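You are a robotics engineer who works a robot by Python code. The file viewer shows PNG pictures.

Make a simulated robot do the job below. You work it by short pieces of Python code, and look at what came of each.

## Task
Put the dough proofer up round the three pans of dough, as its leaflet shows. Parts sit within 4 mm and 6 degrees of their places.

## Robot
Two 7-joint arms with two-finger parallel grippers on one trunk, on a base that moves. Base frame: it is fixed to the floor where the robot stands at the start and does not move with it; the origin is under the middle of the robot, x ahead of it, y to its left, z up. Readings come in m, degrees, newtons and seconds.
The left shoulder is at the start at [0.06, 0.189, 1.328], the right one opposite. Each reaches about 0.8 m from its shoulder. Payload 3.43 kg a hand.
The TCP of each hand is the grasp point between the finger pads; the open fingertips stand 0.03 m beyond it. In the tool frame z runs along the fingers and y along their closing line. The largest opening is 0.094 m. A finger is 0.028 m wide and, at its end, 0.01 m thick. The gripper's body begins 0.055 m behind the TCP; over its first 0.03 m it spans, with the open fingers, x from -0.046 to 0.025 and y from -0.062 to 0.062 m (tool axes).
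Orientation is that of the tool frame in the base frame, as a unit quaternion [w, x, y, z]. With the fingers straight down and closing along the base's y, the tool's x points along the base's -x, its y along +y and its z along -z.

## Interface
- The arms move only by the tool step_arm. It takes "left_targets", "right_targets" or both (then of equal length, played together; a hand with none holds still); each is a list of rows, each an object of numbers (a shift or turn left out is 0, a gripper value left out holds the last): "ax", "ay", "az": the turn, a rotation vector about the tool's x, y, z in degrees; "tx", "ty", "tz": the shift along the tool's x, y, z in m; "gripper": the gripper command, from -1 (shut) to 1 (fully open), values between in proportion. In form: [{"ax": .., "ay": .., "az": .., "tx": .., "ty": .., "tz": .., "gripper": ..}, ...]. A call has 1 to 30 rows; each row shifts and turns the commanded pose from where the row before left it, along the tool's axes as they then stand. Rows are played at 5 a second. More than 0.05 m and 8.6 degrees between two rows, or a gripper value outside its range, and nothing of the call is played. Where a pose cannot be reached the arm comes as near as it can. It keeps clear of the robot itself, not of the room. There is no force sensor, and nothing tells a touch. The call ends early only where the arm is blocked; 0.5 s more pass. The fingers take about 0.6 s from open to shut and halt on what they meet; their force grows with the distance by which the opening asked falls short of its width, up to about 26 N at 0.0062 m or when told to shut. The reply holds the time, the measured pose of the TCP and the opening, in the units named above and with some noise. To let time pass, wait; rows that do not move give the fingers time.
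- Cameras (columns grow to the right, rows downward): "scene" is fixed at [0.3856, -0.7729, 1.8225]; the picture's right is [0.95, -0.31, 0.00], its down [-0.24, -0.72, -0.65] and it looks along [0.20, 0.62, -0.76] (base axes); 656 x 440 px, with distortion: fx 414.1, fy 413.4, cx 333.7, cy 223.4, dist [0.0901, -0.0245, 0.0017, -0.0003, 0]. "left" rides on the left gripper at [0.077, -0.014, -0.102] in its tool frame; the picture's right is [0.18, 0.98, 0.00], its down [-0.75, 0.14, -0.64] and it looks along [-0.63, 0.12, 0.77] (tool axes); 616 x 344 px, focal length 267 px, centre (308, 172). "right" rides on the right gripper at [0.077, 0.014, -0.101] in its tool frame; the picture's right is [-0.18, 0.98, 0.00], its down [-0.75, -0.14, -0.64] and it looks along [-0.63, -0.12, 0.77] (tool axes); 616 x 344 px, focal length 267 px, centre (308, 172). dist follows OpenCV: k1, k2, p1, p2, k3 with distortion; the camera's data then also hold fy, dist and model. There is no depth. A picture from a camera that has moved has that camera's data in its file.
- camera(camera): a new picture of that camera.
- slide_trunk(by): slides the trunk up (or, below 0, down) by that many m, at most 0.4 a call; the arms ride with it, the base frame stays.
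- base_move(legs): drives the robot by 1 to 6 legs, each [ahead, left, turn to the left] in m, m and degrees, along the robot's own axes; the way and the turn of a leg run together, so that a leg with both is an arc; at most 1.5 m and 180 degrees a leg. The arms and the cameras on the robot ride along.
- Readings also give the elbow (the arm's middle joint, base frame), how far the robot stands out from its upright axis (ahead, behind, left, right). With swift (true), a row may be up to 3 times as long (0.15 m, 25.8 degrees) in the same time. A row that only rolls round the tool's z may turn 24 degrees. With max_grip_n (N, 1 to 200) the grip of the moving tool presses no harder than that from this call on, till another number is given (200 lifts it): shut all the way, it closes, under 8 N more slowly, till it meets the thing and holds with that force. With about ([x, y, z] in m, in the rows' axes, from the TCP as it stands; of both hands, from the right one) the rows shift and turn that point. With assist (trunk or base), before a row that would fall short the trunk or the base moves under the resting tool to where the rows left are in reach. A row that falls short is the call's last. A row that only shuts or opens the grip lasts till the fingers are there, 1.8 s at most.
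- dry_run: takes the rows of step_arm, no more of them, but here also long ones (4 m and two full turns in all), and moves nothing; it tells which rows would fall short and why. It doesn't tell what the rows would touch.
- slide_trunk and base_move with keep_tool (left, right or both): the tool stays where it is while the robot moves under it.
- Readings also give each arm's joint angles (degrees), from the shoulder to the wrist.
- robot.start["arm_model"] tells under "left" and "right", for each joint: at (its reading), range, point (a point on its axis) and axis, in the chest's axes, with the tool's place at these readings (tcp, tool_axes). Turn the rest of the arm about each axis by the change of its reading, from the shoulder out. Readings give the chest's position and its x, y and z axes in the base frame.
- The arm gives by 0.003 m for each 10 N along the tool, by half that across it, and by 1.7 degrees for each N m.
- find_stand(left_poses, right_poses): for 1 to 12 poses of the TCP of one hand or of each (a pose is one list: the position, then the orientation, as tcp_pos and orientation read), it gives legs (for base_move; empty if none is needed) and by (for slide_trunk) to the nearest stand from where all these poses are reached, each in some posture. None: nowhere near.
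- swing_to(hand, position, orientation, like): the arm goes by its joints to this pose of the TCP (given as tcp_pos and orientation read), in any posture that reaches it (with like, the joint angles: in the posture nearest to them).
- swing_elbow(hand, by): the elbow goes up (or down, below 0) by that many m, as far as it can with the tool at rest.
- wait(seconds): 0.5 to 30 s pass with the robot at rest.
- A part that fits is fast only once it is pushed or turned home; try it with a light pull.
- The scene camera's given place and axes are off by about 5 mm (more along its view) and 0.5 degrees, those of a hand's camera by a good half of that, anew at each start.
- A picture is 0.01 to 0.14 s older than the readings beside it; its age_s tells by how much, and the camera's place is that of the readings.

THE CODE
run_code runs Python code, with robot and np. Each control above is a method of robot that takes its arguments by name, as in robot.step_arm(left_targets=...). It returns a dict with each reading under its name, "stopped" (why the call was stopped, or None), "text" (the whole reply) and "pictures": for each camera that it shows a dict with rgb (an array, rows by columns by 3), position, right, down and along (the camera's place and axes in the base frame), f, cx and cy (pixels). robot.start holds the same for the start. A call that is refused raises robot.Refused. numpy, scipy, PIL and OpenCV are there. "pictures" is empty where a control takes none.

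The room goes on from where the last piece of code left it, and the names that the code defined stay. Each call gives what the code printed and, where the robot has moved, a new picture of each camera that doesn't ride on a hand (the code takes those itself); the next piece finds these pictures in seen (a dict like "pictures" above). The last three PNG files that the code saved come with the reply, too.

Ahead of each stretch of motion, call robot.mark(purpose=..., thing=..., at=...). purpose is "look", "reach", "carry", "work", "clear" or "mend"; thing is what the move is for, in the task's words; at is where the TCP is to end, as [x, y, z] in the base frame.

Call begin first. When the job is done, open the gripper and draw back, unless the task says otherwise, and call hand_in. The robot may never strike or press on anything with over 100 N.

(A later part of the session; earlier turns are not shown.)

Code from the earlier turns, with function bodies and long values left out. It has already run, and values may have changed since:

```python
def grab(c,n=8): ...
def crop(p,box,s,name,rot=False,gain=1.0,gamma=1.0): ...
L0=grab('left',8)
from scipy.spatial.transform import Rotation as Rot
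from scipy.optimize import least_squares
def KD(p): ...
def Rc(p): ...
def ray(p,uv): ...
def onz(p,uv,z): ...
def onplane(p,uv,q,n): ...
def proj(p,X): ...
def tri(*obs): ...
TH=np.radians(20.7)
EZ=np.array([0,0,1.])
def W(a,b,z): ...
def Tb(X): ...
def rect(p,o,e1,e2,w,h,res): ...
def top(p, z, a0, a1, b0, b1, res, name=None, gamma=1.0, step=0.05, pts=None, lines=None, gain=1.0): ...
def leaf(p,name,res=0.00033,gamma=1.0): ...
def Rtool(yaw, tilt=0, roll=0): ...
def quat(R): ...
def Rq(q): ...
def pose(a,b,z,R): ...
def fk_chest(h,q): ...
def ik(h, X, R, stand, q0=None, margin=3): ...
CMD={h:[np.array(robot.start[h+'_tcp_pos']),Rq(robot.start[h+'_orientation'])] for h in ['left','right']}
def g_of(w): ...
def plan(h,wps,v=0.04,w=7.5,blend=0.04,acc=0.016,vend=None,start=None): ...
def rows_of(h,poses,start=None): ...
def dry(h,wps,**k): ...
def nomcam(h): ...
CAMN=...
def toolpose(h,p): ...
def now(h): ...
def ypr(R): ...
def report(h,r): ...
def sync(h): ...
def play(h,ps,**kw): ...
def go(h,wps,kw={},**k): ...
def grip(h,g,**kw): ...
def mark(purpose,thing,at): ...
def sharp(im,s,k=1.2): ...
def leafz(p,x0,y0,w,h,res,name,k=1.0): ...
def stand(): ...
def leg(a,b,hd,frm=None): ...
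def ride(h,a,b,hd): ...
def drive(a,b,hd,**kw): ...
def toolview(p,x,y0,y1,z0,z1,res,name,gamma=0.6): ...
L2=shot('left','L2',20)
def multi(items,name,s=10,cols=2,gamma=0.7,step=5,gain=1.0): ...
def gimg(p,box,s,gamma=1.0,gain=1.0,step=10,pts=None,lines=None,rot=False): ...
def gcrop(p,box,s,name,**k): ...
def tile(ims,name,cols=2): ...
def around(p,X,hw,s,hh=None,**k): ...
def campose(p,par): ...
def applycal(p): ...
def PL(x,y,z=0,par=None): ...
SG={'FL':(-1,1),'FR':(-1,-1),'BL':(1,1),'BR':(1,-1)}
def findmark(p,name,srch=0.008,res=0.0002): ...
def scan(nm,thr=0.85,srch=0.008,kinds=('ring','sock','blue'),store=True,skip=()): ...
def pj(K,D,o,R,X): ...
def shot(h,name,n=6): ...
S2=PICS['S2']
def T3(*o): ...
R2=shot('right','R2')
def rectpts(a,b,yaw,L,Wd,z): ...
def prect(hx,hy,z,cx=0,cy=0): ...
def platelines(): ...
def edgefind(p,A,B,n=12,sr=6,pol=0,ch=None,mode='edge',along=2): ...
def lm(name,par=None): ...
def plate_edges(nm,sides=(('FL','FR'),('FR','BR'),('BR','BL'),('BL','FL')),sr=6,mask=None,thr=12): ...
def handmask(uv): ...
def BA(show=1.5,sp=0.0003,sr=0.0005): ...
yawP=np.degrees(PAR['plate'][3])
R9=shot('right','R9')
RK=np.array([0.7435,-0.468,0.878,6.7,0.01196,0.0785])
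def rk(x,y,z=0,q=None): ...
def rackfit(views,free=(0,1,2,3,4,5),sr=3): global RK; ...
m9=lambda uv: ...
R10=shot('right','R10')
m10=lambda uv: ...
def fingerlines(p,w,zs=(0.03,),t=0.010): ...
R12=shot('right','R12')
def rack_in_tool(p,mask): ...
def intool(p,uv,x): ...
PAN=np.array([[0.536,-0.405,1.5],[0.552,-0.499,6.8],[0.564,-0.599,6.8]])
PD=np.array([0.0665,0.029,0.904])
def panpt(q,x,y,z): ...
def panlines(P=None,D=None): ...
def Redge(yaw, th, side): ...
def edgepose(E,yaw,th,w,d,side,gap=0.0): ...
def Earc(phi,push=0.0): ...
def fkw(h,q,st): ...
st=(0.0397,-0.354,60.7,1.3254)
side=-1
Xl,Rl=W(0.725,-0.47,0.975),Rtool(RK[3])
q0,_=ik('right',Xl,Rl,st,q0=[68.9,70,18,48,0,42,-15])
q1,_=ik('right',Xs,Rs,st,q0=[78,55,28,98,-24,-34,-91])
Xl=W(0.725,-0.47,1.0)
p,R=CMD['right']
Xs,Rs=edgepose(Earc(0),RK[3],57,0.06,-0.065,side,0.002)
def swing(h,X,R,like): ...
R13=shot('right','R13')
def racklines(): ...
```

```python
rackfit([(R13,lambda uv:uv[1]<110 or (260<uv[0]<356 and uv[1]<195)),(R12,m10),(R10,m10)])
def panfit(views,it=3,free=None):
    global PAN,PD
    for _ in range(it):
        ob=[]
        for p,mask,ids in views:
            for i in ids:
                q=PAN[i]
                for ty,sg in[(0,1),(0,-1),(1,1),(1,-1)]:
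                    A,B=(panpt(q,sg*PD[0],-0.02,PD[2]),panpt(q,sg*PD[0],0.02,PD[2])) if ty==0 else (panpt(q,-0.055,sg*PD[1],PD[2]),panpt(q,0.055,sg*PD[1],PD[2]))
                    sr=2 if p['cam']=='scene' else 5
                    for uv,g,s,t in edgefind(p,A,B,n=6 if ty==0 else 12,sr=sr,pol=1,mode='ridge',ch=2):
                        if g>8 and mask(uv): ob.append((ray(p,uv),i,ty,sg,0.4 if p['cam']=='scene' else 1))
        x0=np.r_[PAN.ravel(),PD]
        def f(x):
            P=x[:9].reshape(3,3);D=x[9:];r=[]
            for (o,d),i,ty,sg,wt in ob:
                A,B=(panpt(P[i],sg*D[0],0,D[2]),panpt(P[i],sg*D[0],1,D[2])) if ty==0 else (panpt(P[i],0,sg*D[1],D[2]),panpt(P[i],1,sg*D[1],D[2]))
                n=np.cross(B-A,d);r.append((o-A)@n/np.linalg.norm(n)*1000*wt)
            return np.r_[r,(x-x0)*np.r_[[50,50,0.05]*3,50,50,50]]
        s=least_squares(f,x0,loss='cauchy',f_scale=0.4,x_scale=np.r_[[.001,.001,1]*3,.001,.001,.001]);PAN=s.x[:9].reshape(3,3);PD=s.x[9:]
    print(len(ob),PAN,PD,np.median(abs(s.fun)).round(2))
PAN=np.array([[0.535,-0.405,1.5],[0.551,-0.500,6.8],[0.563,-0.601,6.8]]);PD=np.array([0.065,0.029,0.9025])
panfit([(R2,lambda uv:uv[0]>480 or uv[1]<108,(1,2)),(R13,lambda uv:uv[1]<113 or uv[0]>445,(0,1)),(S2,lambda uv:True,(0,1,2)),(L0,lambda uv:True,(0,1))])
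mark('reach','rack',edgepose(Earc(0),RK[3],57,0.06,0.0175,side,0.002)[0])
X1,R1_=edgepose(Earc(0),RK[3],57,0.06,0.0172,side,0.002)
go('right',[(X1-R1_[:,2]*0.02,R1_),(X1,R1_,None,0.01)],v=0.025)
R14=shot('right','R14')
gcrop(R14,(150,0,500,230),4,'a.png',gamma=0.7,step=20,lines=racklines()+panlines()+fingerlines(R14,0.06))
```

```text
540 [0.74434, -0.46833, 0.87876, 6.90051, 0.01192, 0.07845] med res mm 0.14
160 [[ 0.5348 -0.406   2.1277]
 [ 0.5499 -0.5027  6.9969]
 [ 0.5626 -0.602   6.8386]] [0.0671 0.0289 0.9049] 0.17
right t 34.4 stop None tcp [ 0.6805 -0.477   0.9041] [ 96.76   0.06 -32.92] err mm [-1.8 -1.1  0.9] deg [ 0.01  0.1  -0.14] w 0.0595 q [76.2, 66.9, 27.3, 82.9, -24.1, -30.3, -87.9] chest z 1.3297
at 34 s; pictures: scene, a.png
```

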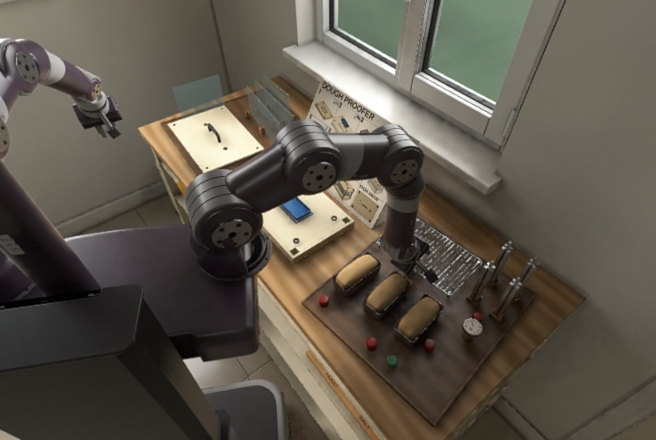

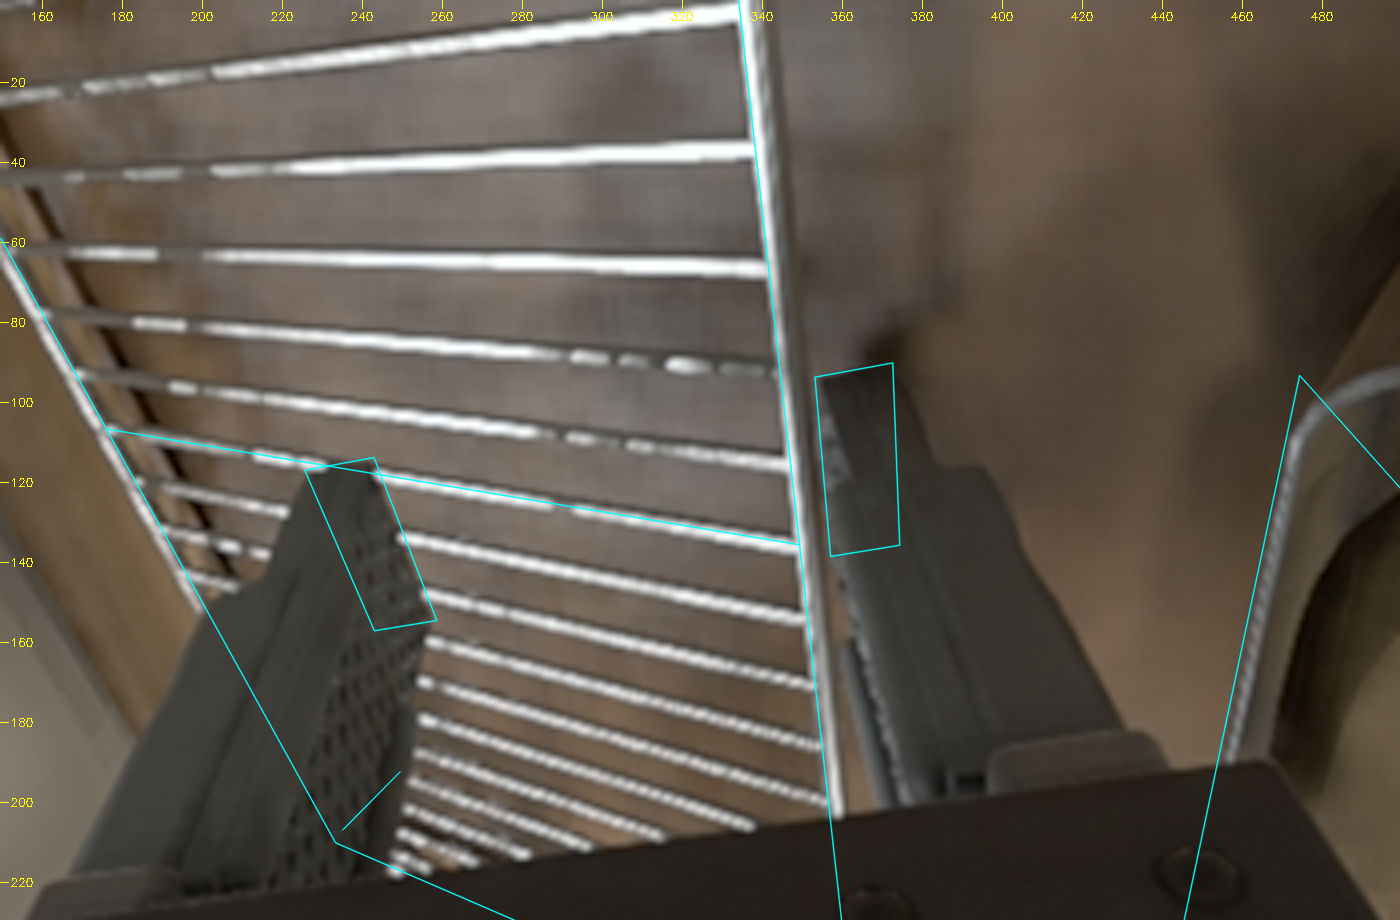

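```python
def hookpose(s):
    phi=30*s;th=57-27*s**0.85;w=0.06-0.048*s
    X,R=edgepose(Earc(phi,0.0015*min(1,s*5)),RK[3],th,w,0.0175,side,0.002*max(0,1-s*12)-0.001*min(1,s*5))
    return X,R,g_of(w)
mark('work','rack',hookpose(1)[0])
ss=[0.02,0.05,0.09,0.14,0.2,0.27,0.33,0.38,0.4]
r=play('right',[hookpose(s) for s in ss])
R15=shot('right','R15');S6=shot('scene','S6')
def tilted(phi,push=0):
    c,s=np.cos(np.radians(phi)),np.sin(np.radians(phi))
    def T(x,y,z): x-=0.0735;z+=0.0235;return rk(0.0735+x*c+z*s+push,y,-0.0235-x*s+z*c)
    return [[T(sx*0.0785,sy*0.1265,0) for sx,sy in[(1,1),(1,-1),(-1,-1),(-1,1),(1,1)]],[T(-0.0785,0,0),T(0.0785,0,0)]]+[[T(sx*0.07,sy*0.118,0),T(sx*0.07,sy*0.118,-0.0235)] for sx,sy in SG.values()]
gcrop(R15,(150,0,500,230),4,'a.png',gamma=0.7,step=20,lines=tilted(12))
gcrop(S6,(360,195,500,310),8,'b.png',gamma=0.8,lines=tilted(12))
```

```text
right t 36.4 stop None tcp [ 0.681  -0.4758  0.9324] [ 96.66   0.2  -45.24] err mm [-0.3  0.1 -0.1] deg [ 0.1   0.22 -0.24] w 0.0412 q [78.6, 63.3, 32.7, 86.8, -23.7, -47.9, -91.3] chest z 1.3298
at 36 s; pictures: scene, a.png, b.png
```

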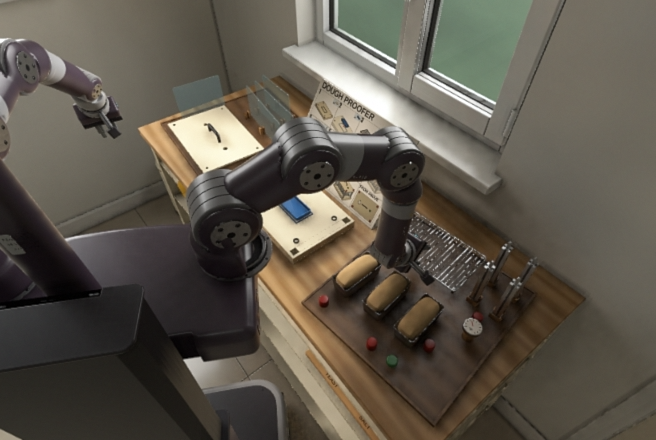

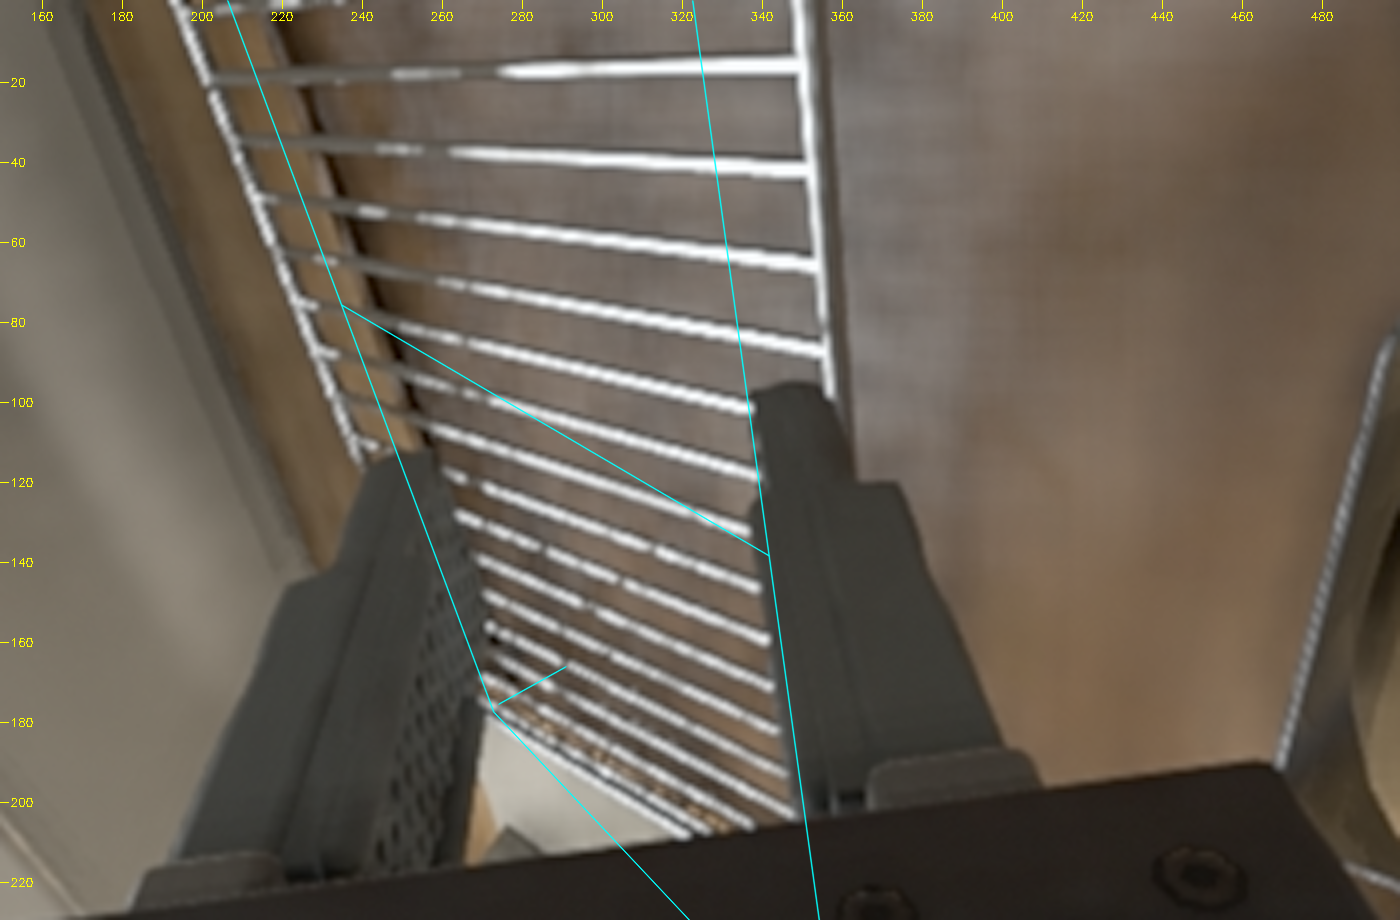

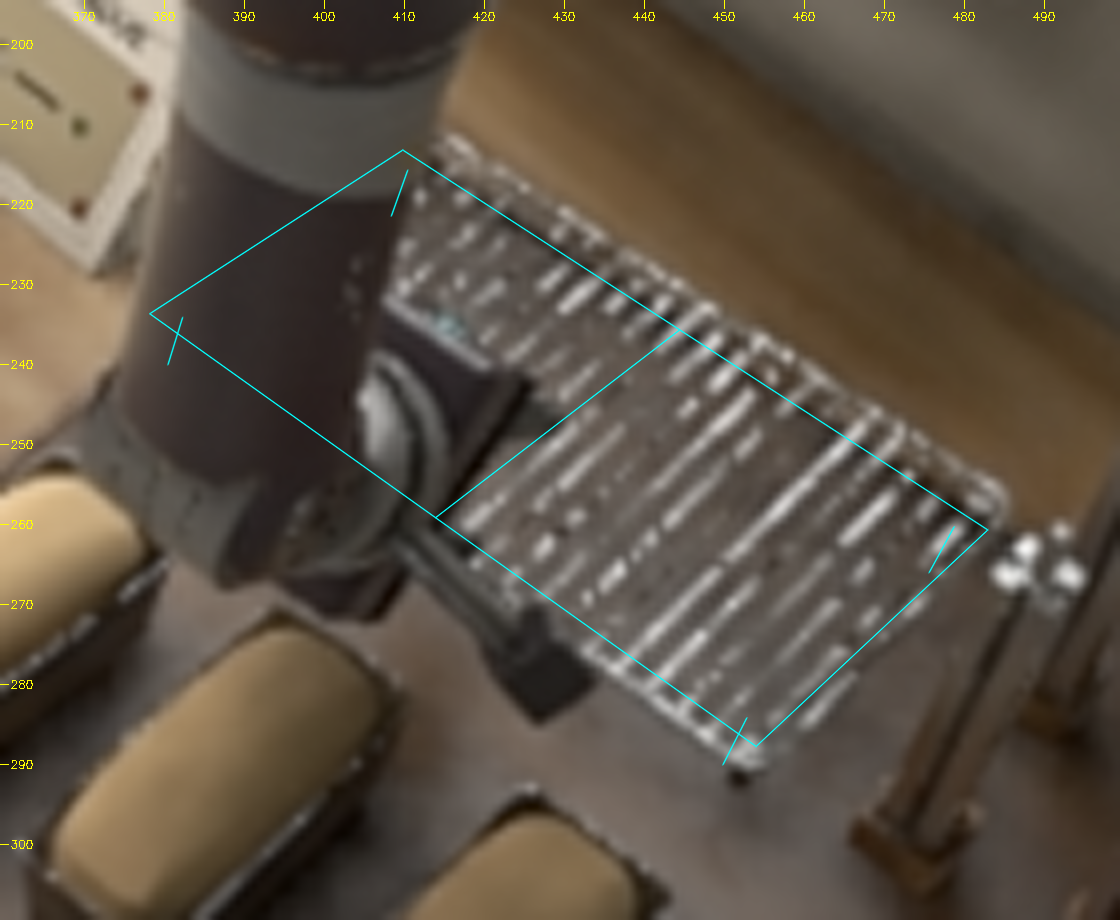

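```python
RKprev=RK.copy()
m15=lambda uv:uv[1]<90 or (275<uv[0]<332 and uv[1]<195)
best=None
RK=RKprev.copy();RK[0]+=0.0145;RK[1]+=0.0015
rackfit([(R15,m15)],free=(0,1,3),sr=5)
rackfit([(R15,m15),(S6,lambda uv:uv[0]>437)],free=(0,1,2,3),sr=2)
top(R15,RK[2],0.64,0.88,-0.60,-0.30,0.00025,'a.png',step=0.02,gamma=0.7,lines=[Tb(l) for l in racklines()])
top(R9,0.8595,0.76,0.88,-0.64,-0.30,0.00025,'b.png',step=0.02,gamma=0.7,pts=[Tb(rk(0.07,s*0.118)) for s in(1,-1)])
gcrop(S6,(360,195,500,310),8,'c.png',gamma=0.8,lines=racklines())
```

```text
145 [0.76823, -0.46457, 0.87876, 7.00988, 0.01192, 0.07845] med res mm 0.18
264 [0.76469, -0.46583, 0.8797, 6.72761, 0.01192, 0.07845] med res mm 0.11
at 36 s; pictures: a.png, b.png, c.png
```

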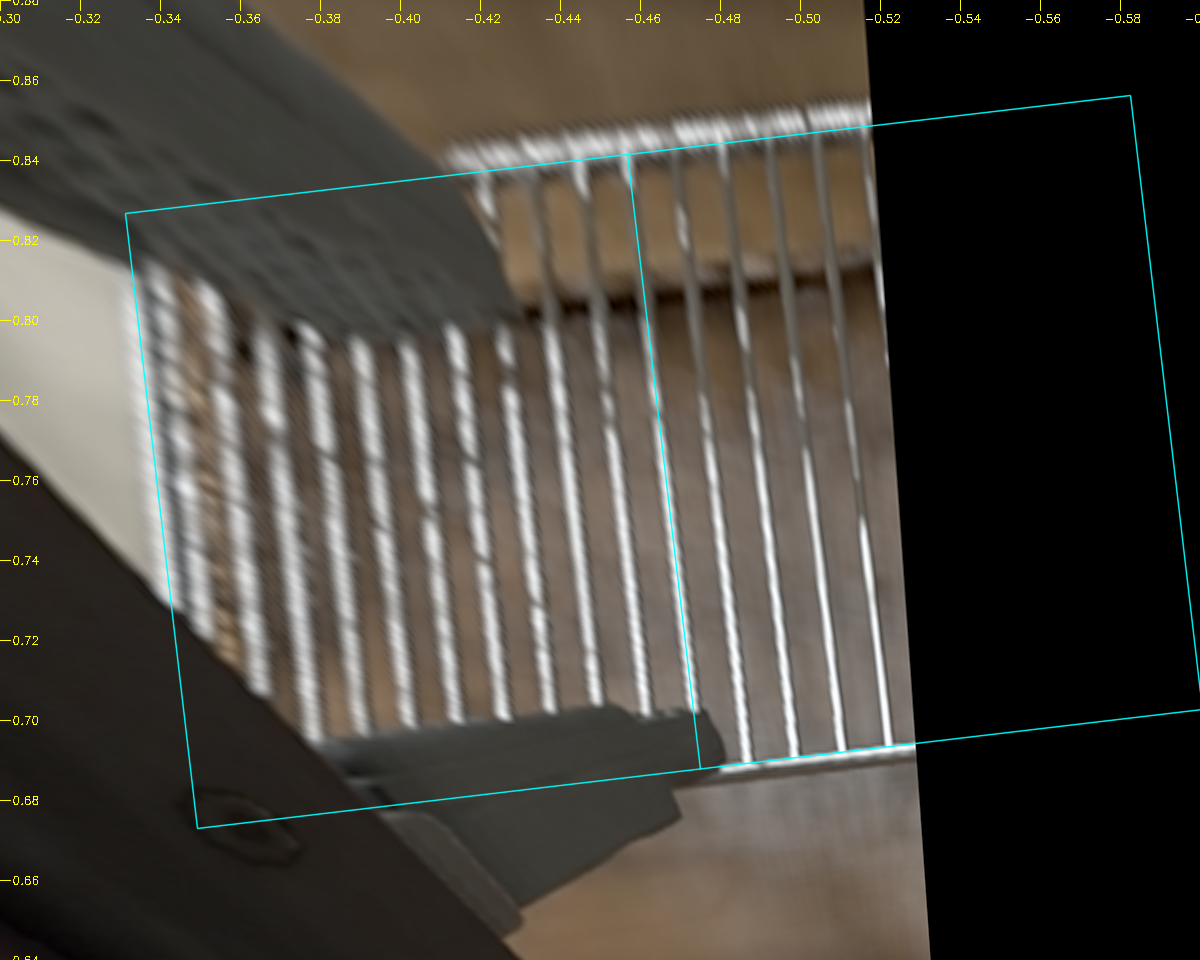

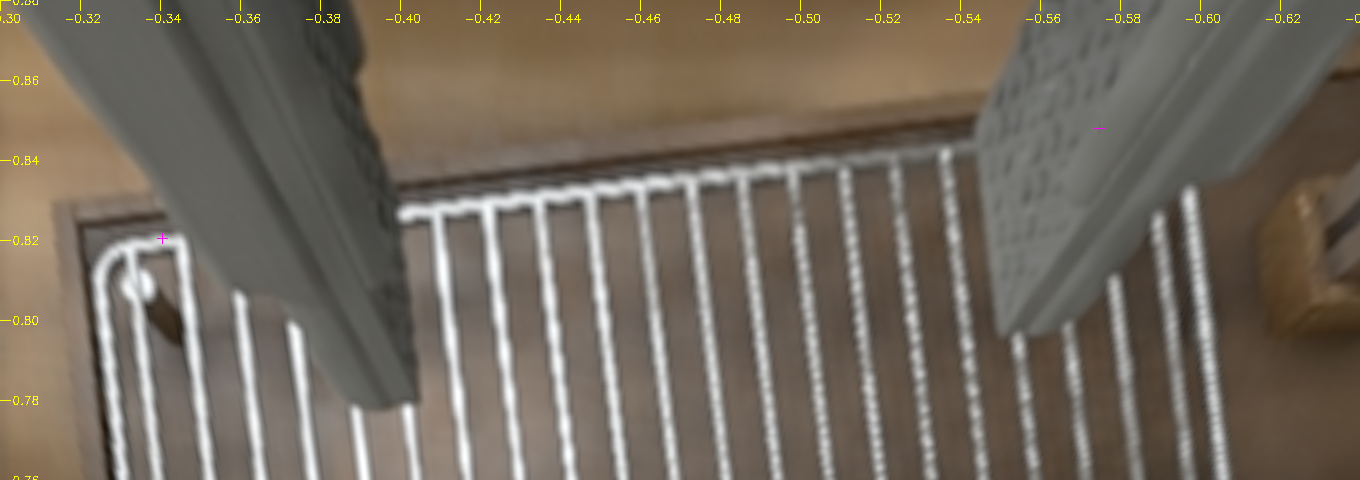

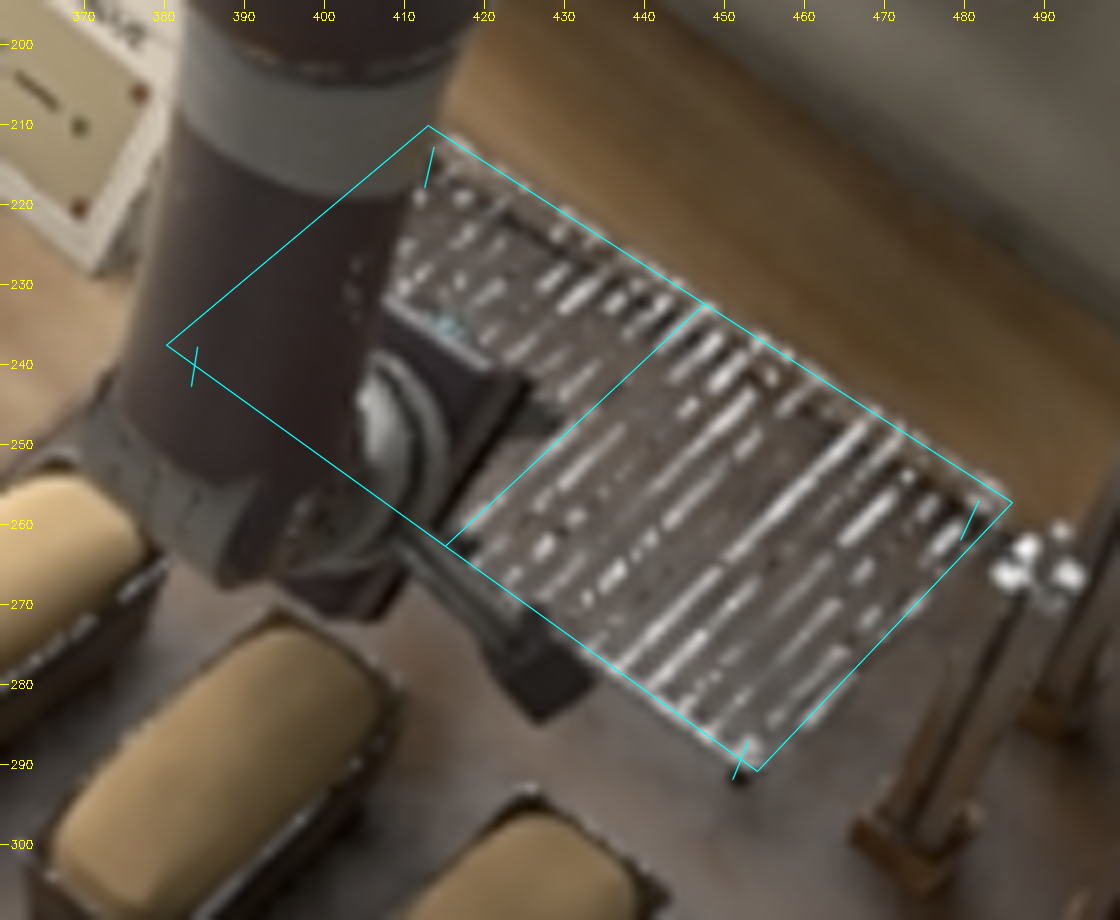

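```python
TH0=43
Xa,Ra=edgepose(Earc(0),RK[3],TH0,0.068,-0.010,side,0.004)
Xb,Rb_=edgepose(Earc(0),RK[3],TH0,0.068,0.004,side,0.002)
Xc,Rc_=edgepose(Earc(0),RK[3],TH0,0.068,0.0185,side,0.001)
print(Tb(CMD['right'][0]),Tb(Xa),Tb(Xc))
mark('mend','rack',Xc)
go('right',[(Xa,Ra,g_of(0.068),0.008),(Xb,Rb_,None,0.008),(Xc,Rc_,None,0.006)],v=0.01,blend=0.004,acc=0.005)
R16=shot('right','R16')
gcrop(R16,(150,0,500,230),4,'a.png',gamma=0.7,step=20,lines=racklines()+panlines()+fingerlines(R16,0.068))
```

```text
[ 0.6813 -0.476   0.9325] [ 0.6775 -0.4761  0.9274] [ 0.7002 -0.4734  0.9102]
right t 37.8 stop None tcp [ 0.6989 -0.4719  0.9113] [ 96.73  -0.07 -46.82] err mm [-1.3  1.5  1.1] deg [-0.15  0.13  0.  ] w 0.0679 q [77.1, 69.3, 31.1, 80.2, -22.9, -47.5, -90.4] chest z 1.3298
at 38 s; pictures: scene, a.png
```

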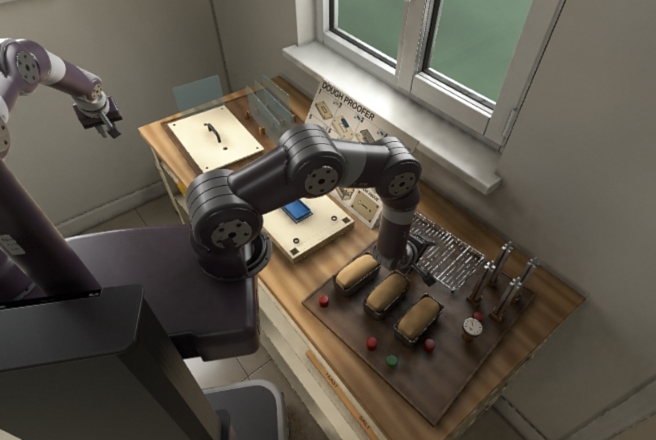

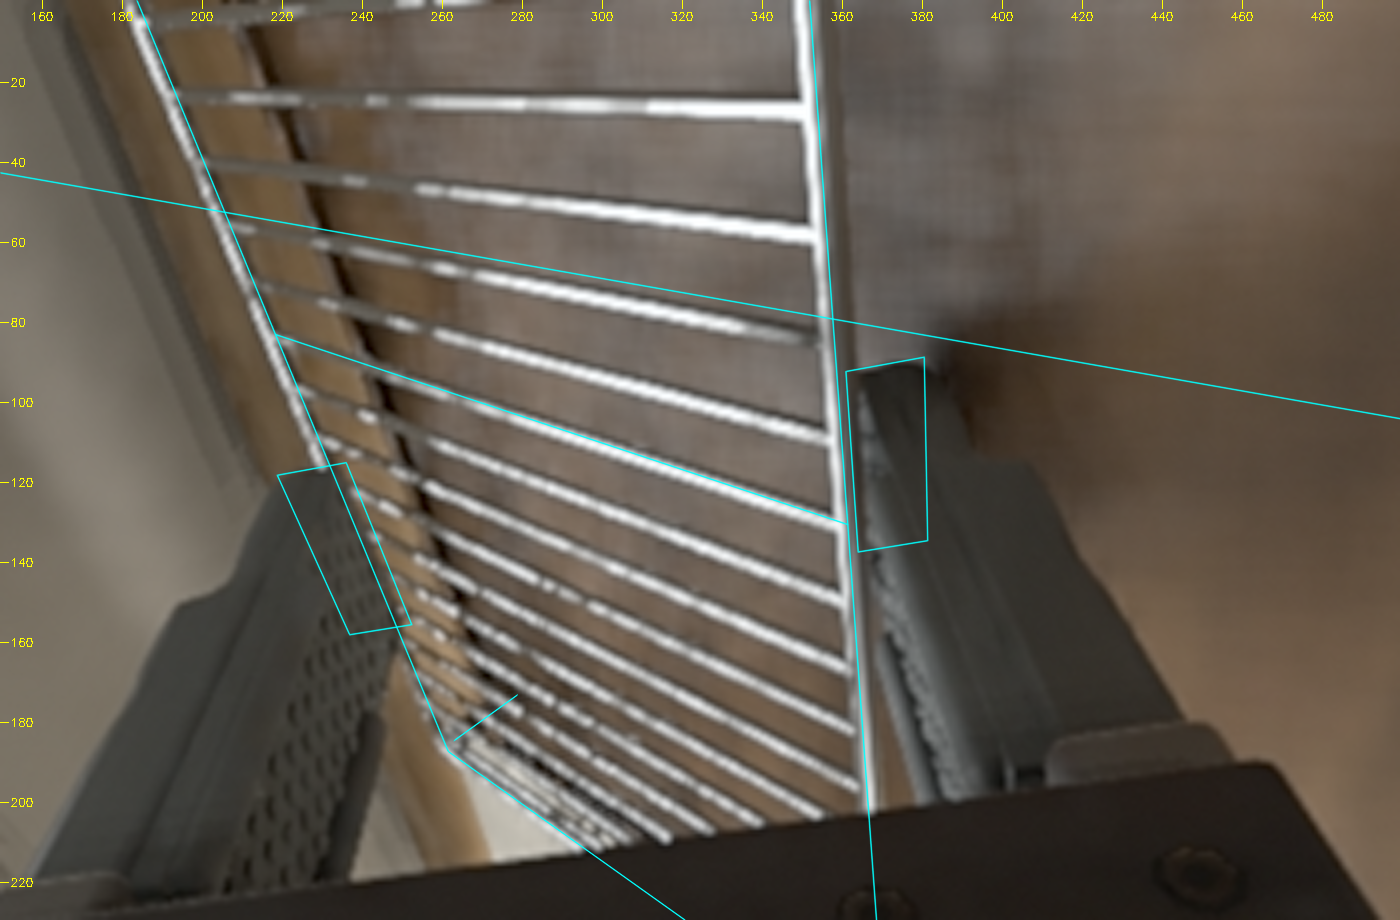

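```python
def hookpose(s):
    phi=27*s;th=TH0-16*s**0.7;w=0.068-0.056*s**1.3
    X,R=edgepose(Earc(phi,0.003*min(1,s*7)),RK[3],th,w,0.0185,side,0.001*max(0,1-s*15))
    return X,R,g_of(w)
mark('work','rack',hookpose(1)[0])
ss=[0.02,0.05,0.09,0.14,0.2,0.26,0.31,0.34,0.35]
r=play('right',[hookpose(s) for s in ss])
R17=shot('right','R17');S7=shot('scene','S7')
gcrop(R17,(150,0,500,230),4,'a.png',gamma=0.7,step=20,lines=tilted(27*.35))
gcrop(S7,(360,195,500,310),8,'b.png',gamma=0.8,lines=tilted(27*.35))
```

```text
right t 40.2 stop None tcp [ 0.6999 -0.4727  0.9307] [ 96.75  -0.11 -54.62] err mm [-1.   0.6 -0.8] deg [-0.12 -0.    0.02] w 0.0538 q [78.5, 67.9, 33.9, 81.5, -23.6, -57.6, -91.7] chest z 1.3298
at 40 s; pictures: scene, a.png, b.png
```

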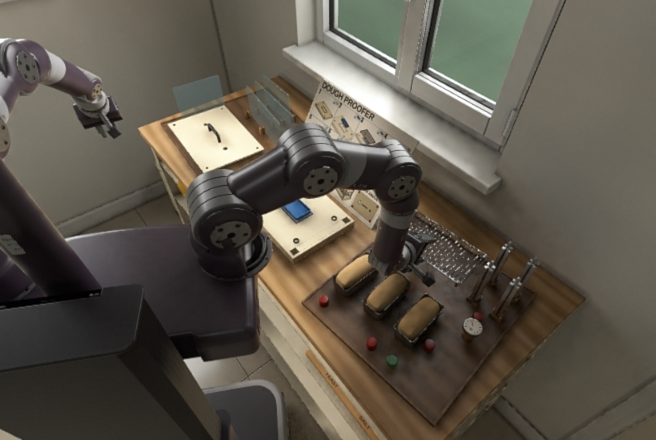

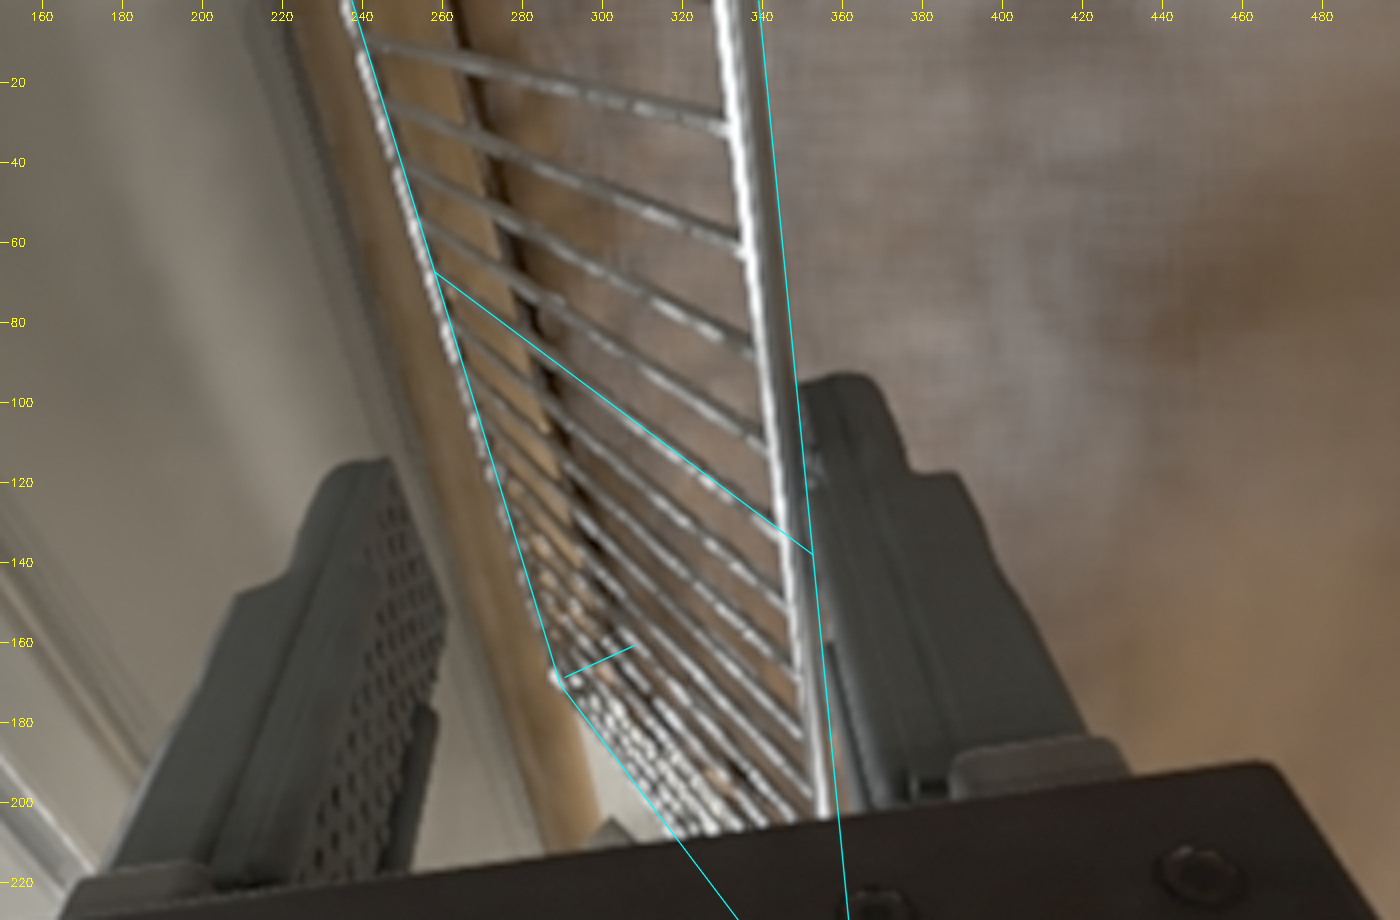

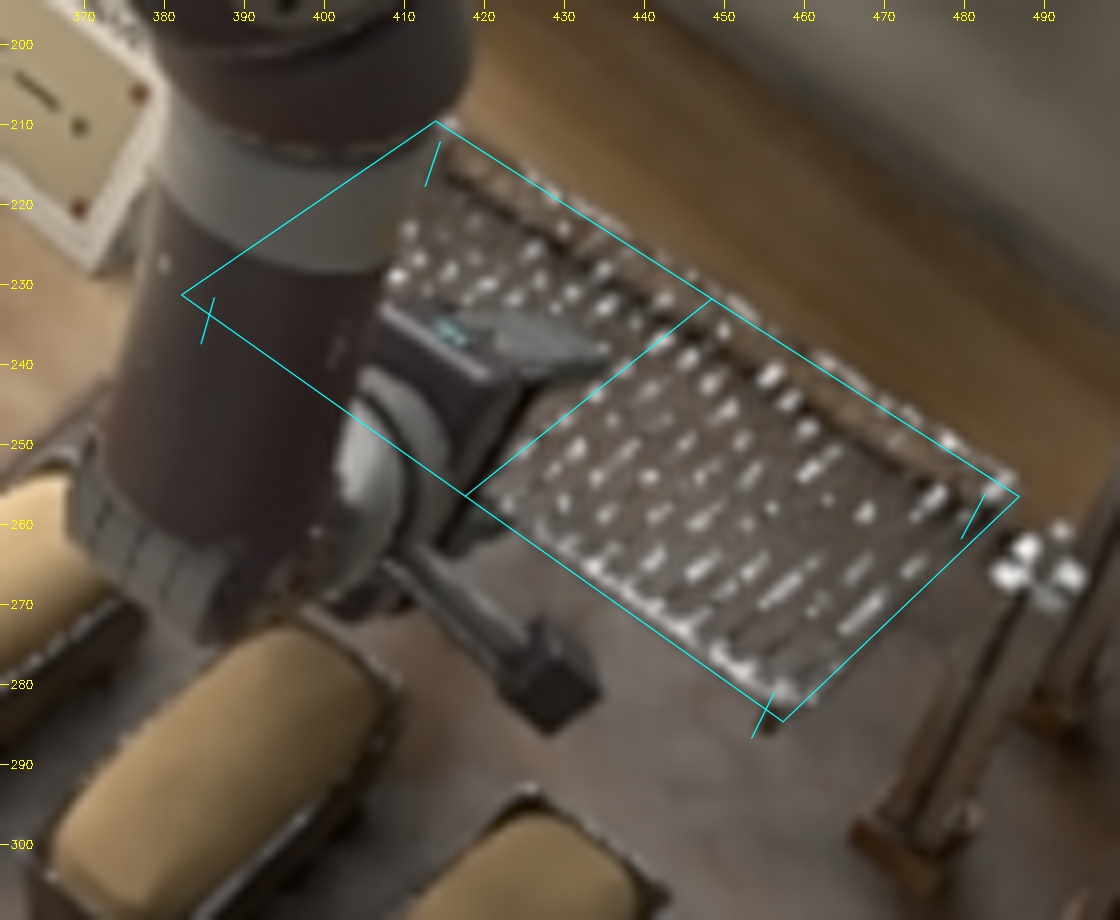

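```python
ss=[0.38,0.44,0.52,0.61,0.70,0.79,0.87,0.94,0.98,1.0]
ps=[hookpose(s) for s in ss]
Ee=Earc(27,0.003)
for w,g in [(0.009,g_of(0.009)),(0.006,g_of(0.005)),(0.004,-1)]:
    X,R=edgepose(Ee,RK[3],27,w,0.0185,side,0.0);ps.append((X,R,g))
ps.append(ps[-1])
r=play('right',ps)
R18=shot('right','R18');S8=shot('scene','S8')
gcrop(R18,(150,0,500,230),4,'a.png',gamma=0.7,step=20,lines=tilted(27,0.002))
gcrop(S8,(360,195,500,310),8,'b.png',gamma=0.8,lines=tilted(27,0.002))
```

```text
right t 43.1 stop None tcp [ 0.7043 -0.4718  0.9511] [ 96.55   0.14 -62.91] err mm [-2.   0.9 -0.9] deg [ 0.08  0.14 -0.18] w 0.0037 q [79.2, 67.8, 35.9, 80.9, -24.2, -67.2, -92.0] chest z 1.3298
at 43 s; pictures: scene, a.png, b.png
```

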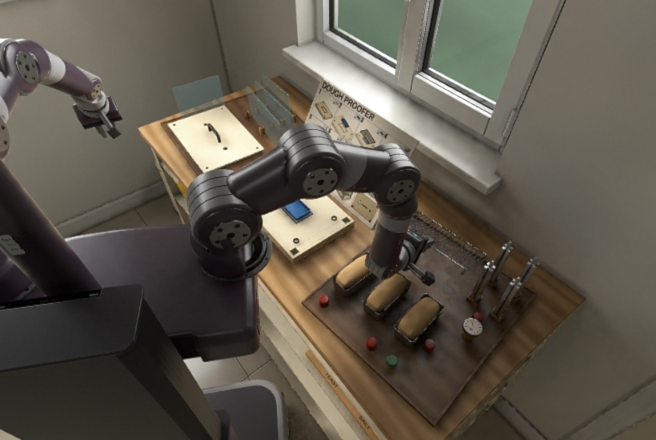

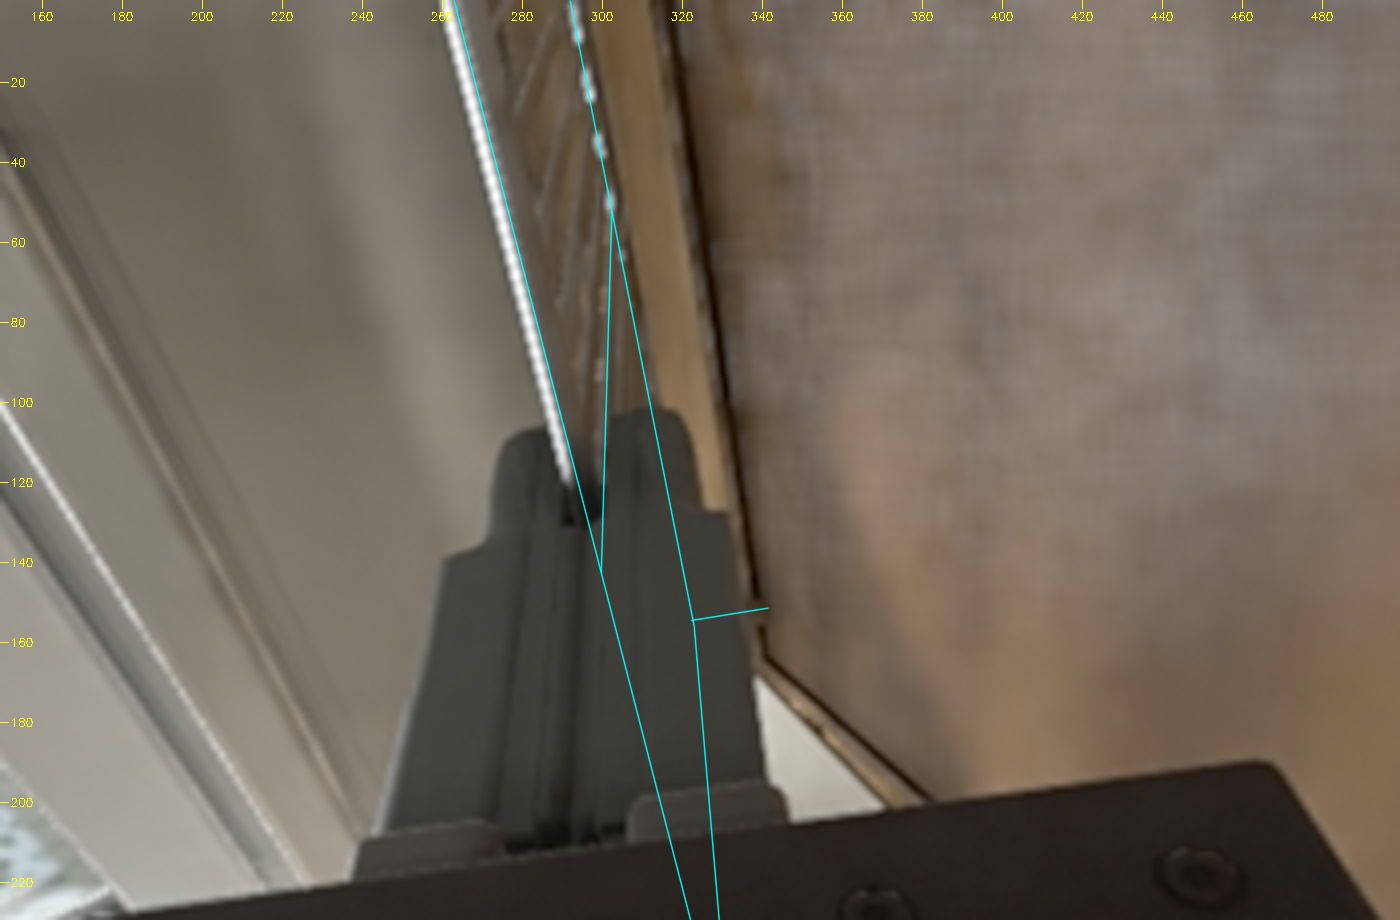

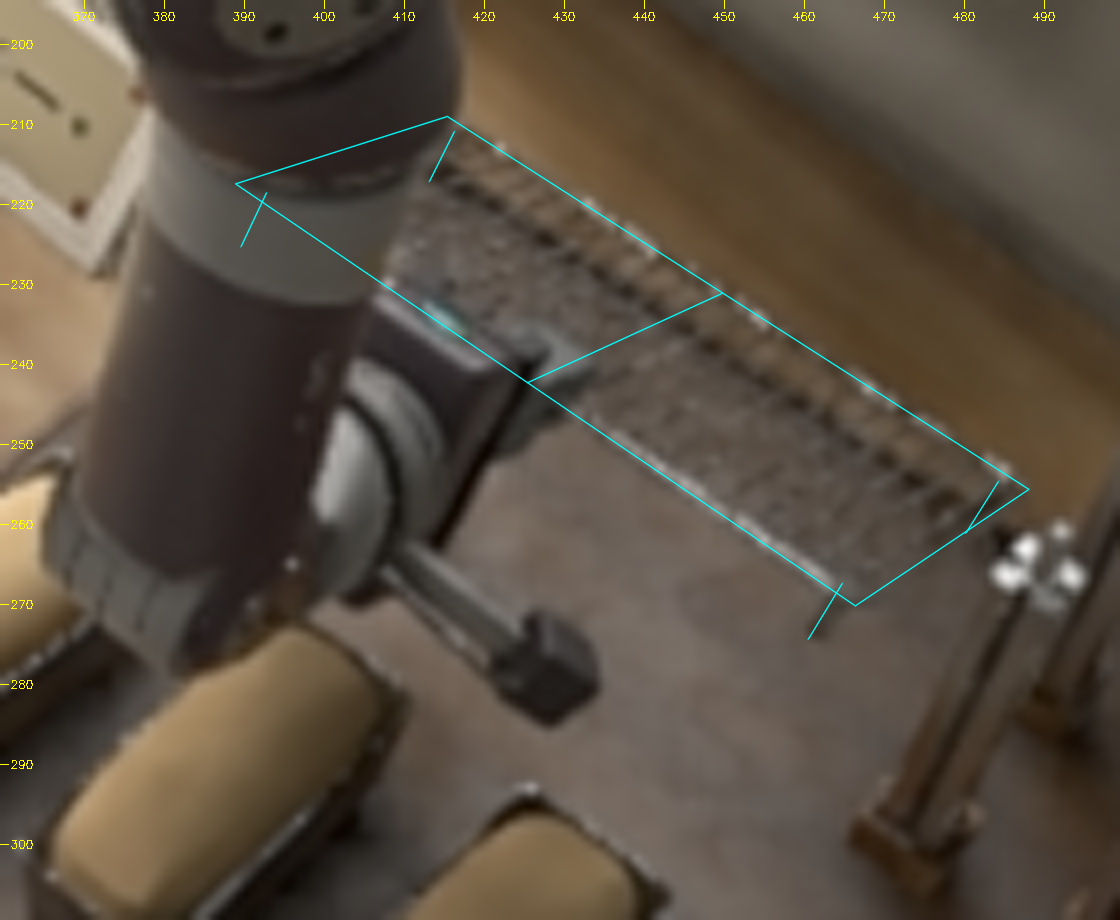

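```python
def Epose(E,yaw,th): return edgepose(E,yaw,th,0.004,0.0185,side)
mark('carry','rack',Epose(PL(-0.08,0,0.022),0,8)[0])
wps=[(*Epose(Ee+W(-0.003,0,0.025),RK[3],25),None,0.012),(*Epose(W(0.67,-0.475,1.02),RK[3],14),None)]
dry('right',wps,v=0.02,acc=0.006)
go('right',wps,v=0.02,acc=0.006,blend=0.015)
R19=shot('right','R19');S9=shot('scene','S9')
RH=np.array([0.0,0.0,0.0115+0.080,0.0,0.0,0.0])  # rack centre in tool frame, and turn
def rhand(x,y,z,tp,tR,q=None):
    q=RH if q is None else q
    return tp+tR@(q[:3]+Rot.from_rotvec(q[3:]).as_matrix()@np.array([-y,-z,x]))
def rhlines(tp,tR):
    T=lambda x,y,z:rhand(x,y,z,tp,tR)
    return [[T(sx*0.078,sy*0.126,0) for sx,sy in[(1,1),(1,-1),(-1,-1),(-1,1),(1,1)]],[T(-0.078,0,0),T(0.078,0,0)]]+[[T(sx*0.07,sy*0.118,0),T(sx*0.07,sy*0.118,-0.0235)] for sx,sy in SG.values()]
L=rhlines(R19['tp'],R19['tR'])
tile([gimg(R19,(230,0,400,200),4,gamma=0.7,step=20),gimg(R19,(230,0,400,200),4,gamma=0.7,step=20,lines=L)],'a.png')
gcrop(S9,(360,170,500,290),8,'b.png',gamma=0.8,lines=L)
```

```text
8 rows; every row is in reach
right t 45.1 stop None tcp [ 0.6583 -0.4751  1.0237] [ 96.89   0.18 -75.45] err mm [-1.1  1.1 -1. ] deg [-0.1   0.57  0.16] w 0.0037 q [85.1, 57.2, 44.9, 91.8, -30.3, -87.5, -97.0] chest z 1.3298
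at 45 s; pictures: scene, a.png, b.png
```

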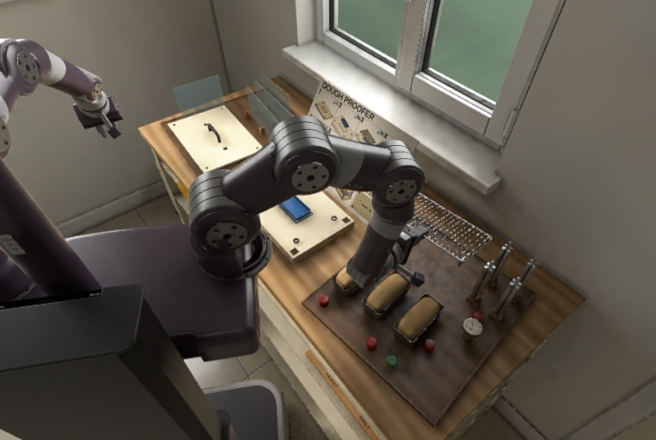

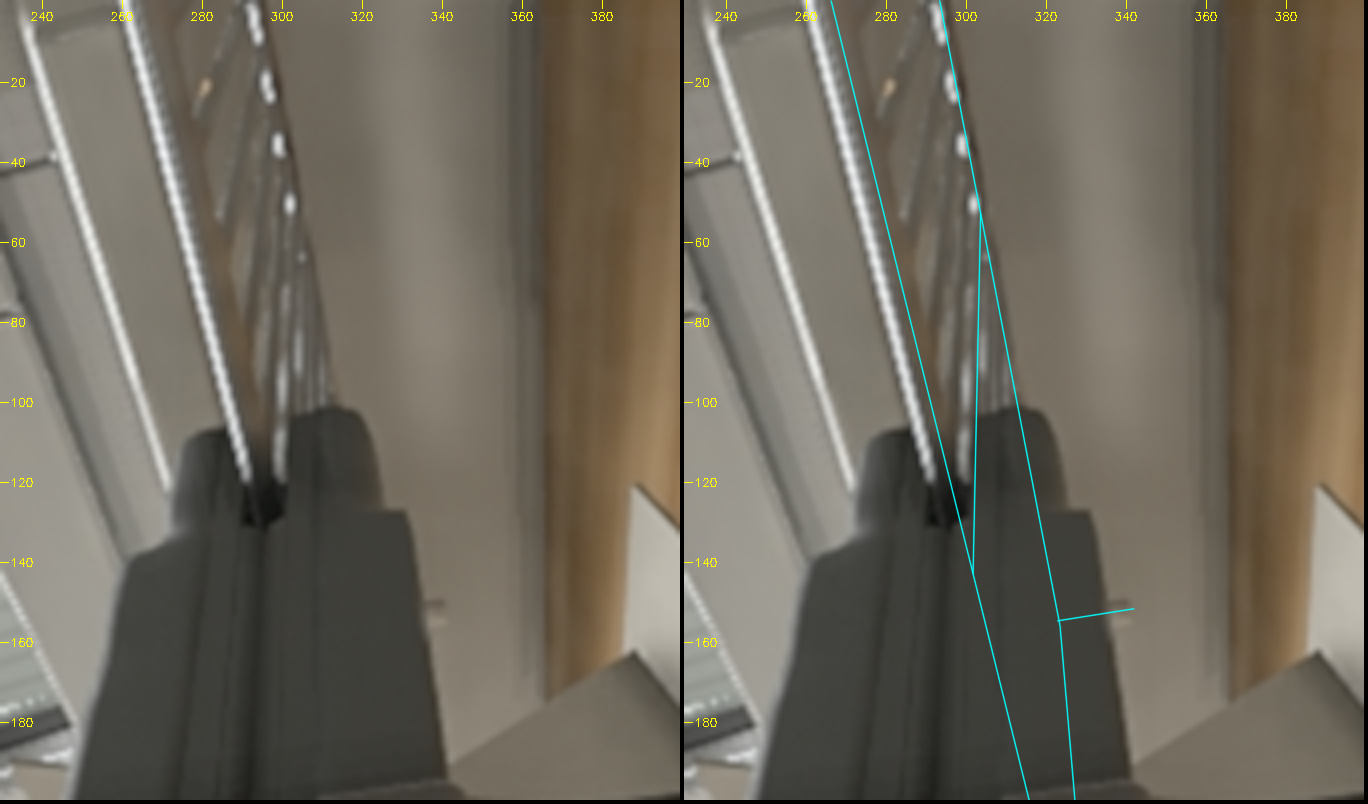

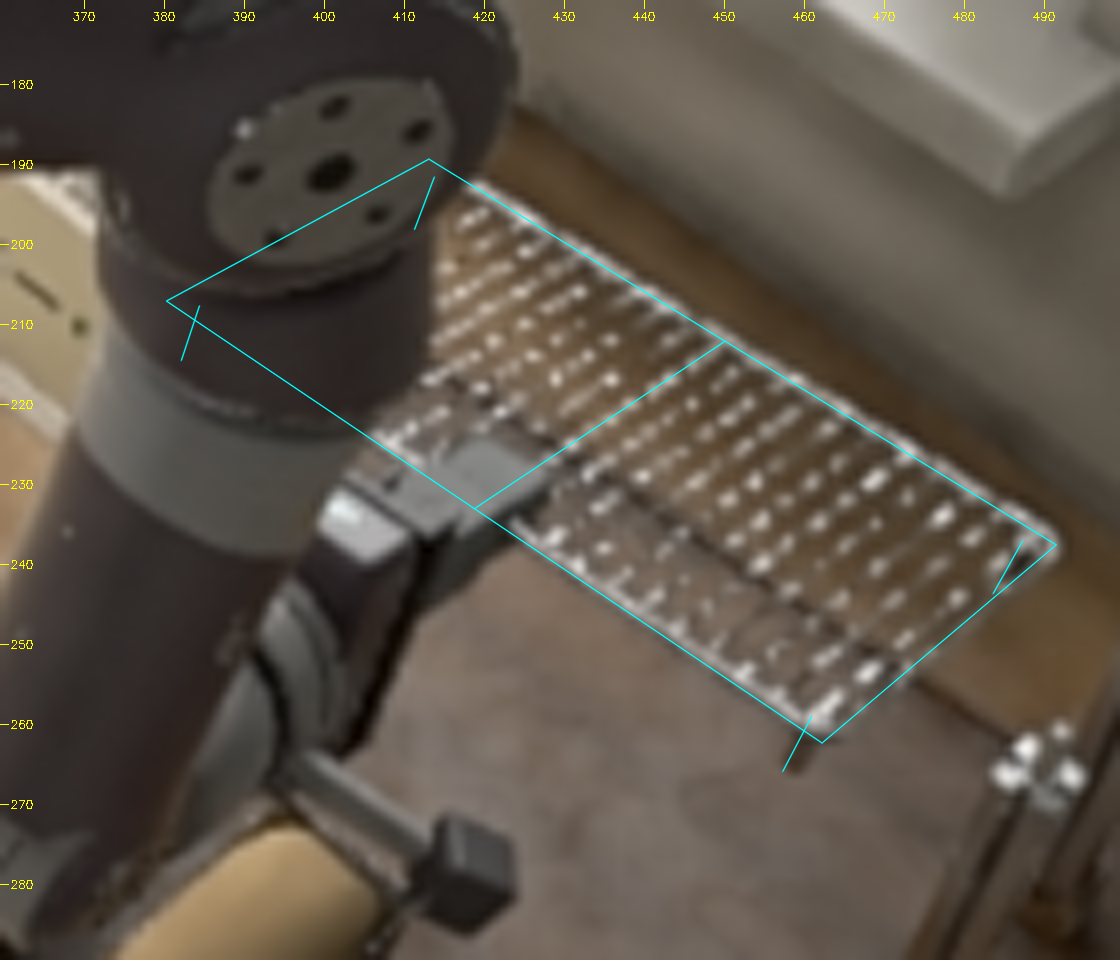

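```python
print('cabinet foot',Tb(onz(L2,(616-80,344-290),0)),Tb(onz(L2,(616-10,344-335),0)),'wall',Tb(onz(L2,(616-250,344-300),0)),'bin',Tb(onz(L2,(616-336,344-325),0.1)))
s=stand();print(s)
mark('carry','rack',Epose(PL(-0.08,0,0.022),0,8)[0])
r=drive(s[0]-0.17,s[1]+0.06,s[2])
print(r['text'][-200:])
wps=[(*Epose(W(0.475,-0.30,1.01),3,12),None),(*Epose(PL(-0.08,-0.03,0.10),yawP,9),None),(*Epose(PL(-0.08,0,0.06),yawP,8),None,0.015)]
dry('right',wps,v=0.03,acc=0.008,w=5)
```

```text
cabinet foot [-0.8573  1.2027  0.    ] [-0.9479  0.9562  0.    ] wall [-0.0108  1.2174  0.    ] bin [0.4034 1.0301 0.1   ]
[ 0.0375 -0.3568 60.7   ]
drive stop None t 47.3 stand [-0.133 -0.295 60.6  ] chest [-0.1291 -0.296   1.3292] L [0.037  0.3778 1.09  ] [81.25 28.1   0.04] R [ 0.4893 -0.4127  1.0242] [ 96.92   0.13 -75.73]
g: [-0.0203, -0.3231, 81.3]
stands out: [0.701, 0.26, 0.264, 0.633]
chest position: [-0.0161, -0.3225, 1.3292]
chest axes: [[0.1495, 0.9888, -0.0015], [-0.9888, 0.1495, 0.0014], [0.0016, 0.0013, 1.0]]
16 rows; every row is in reach
at 47 s; pictures: scene
```

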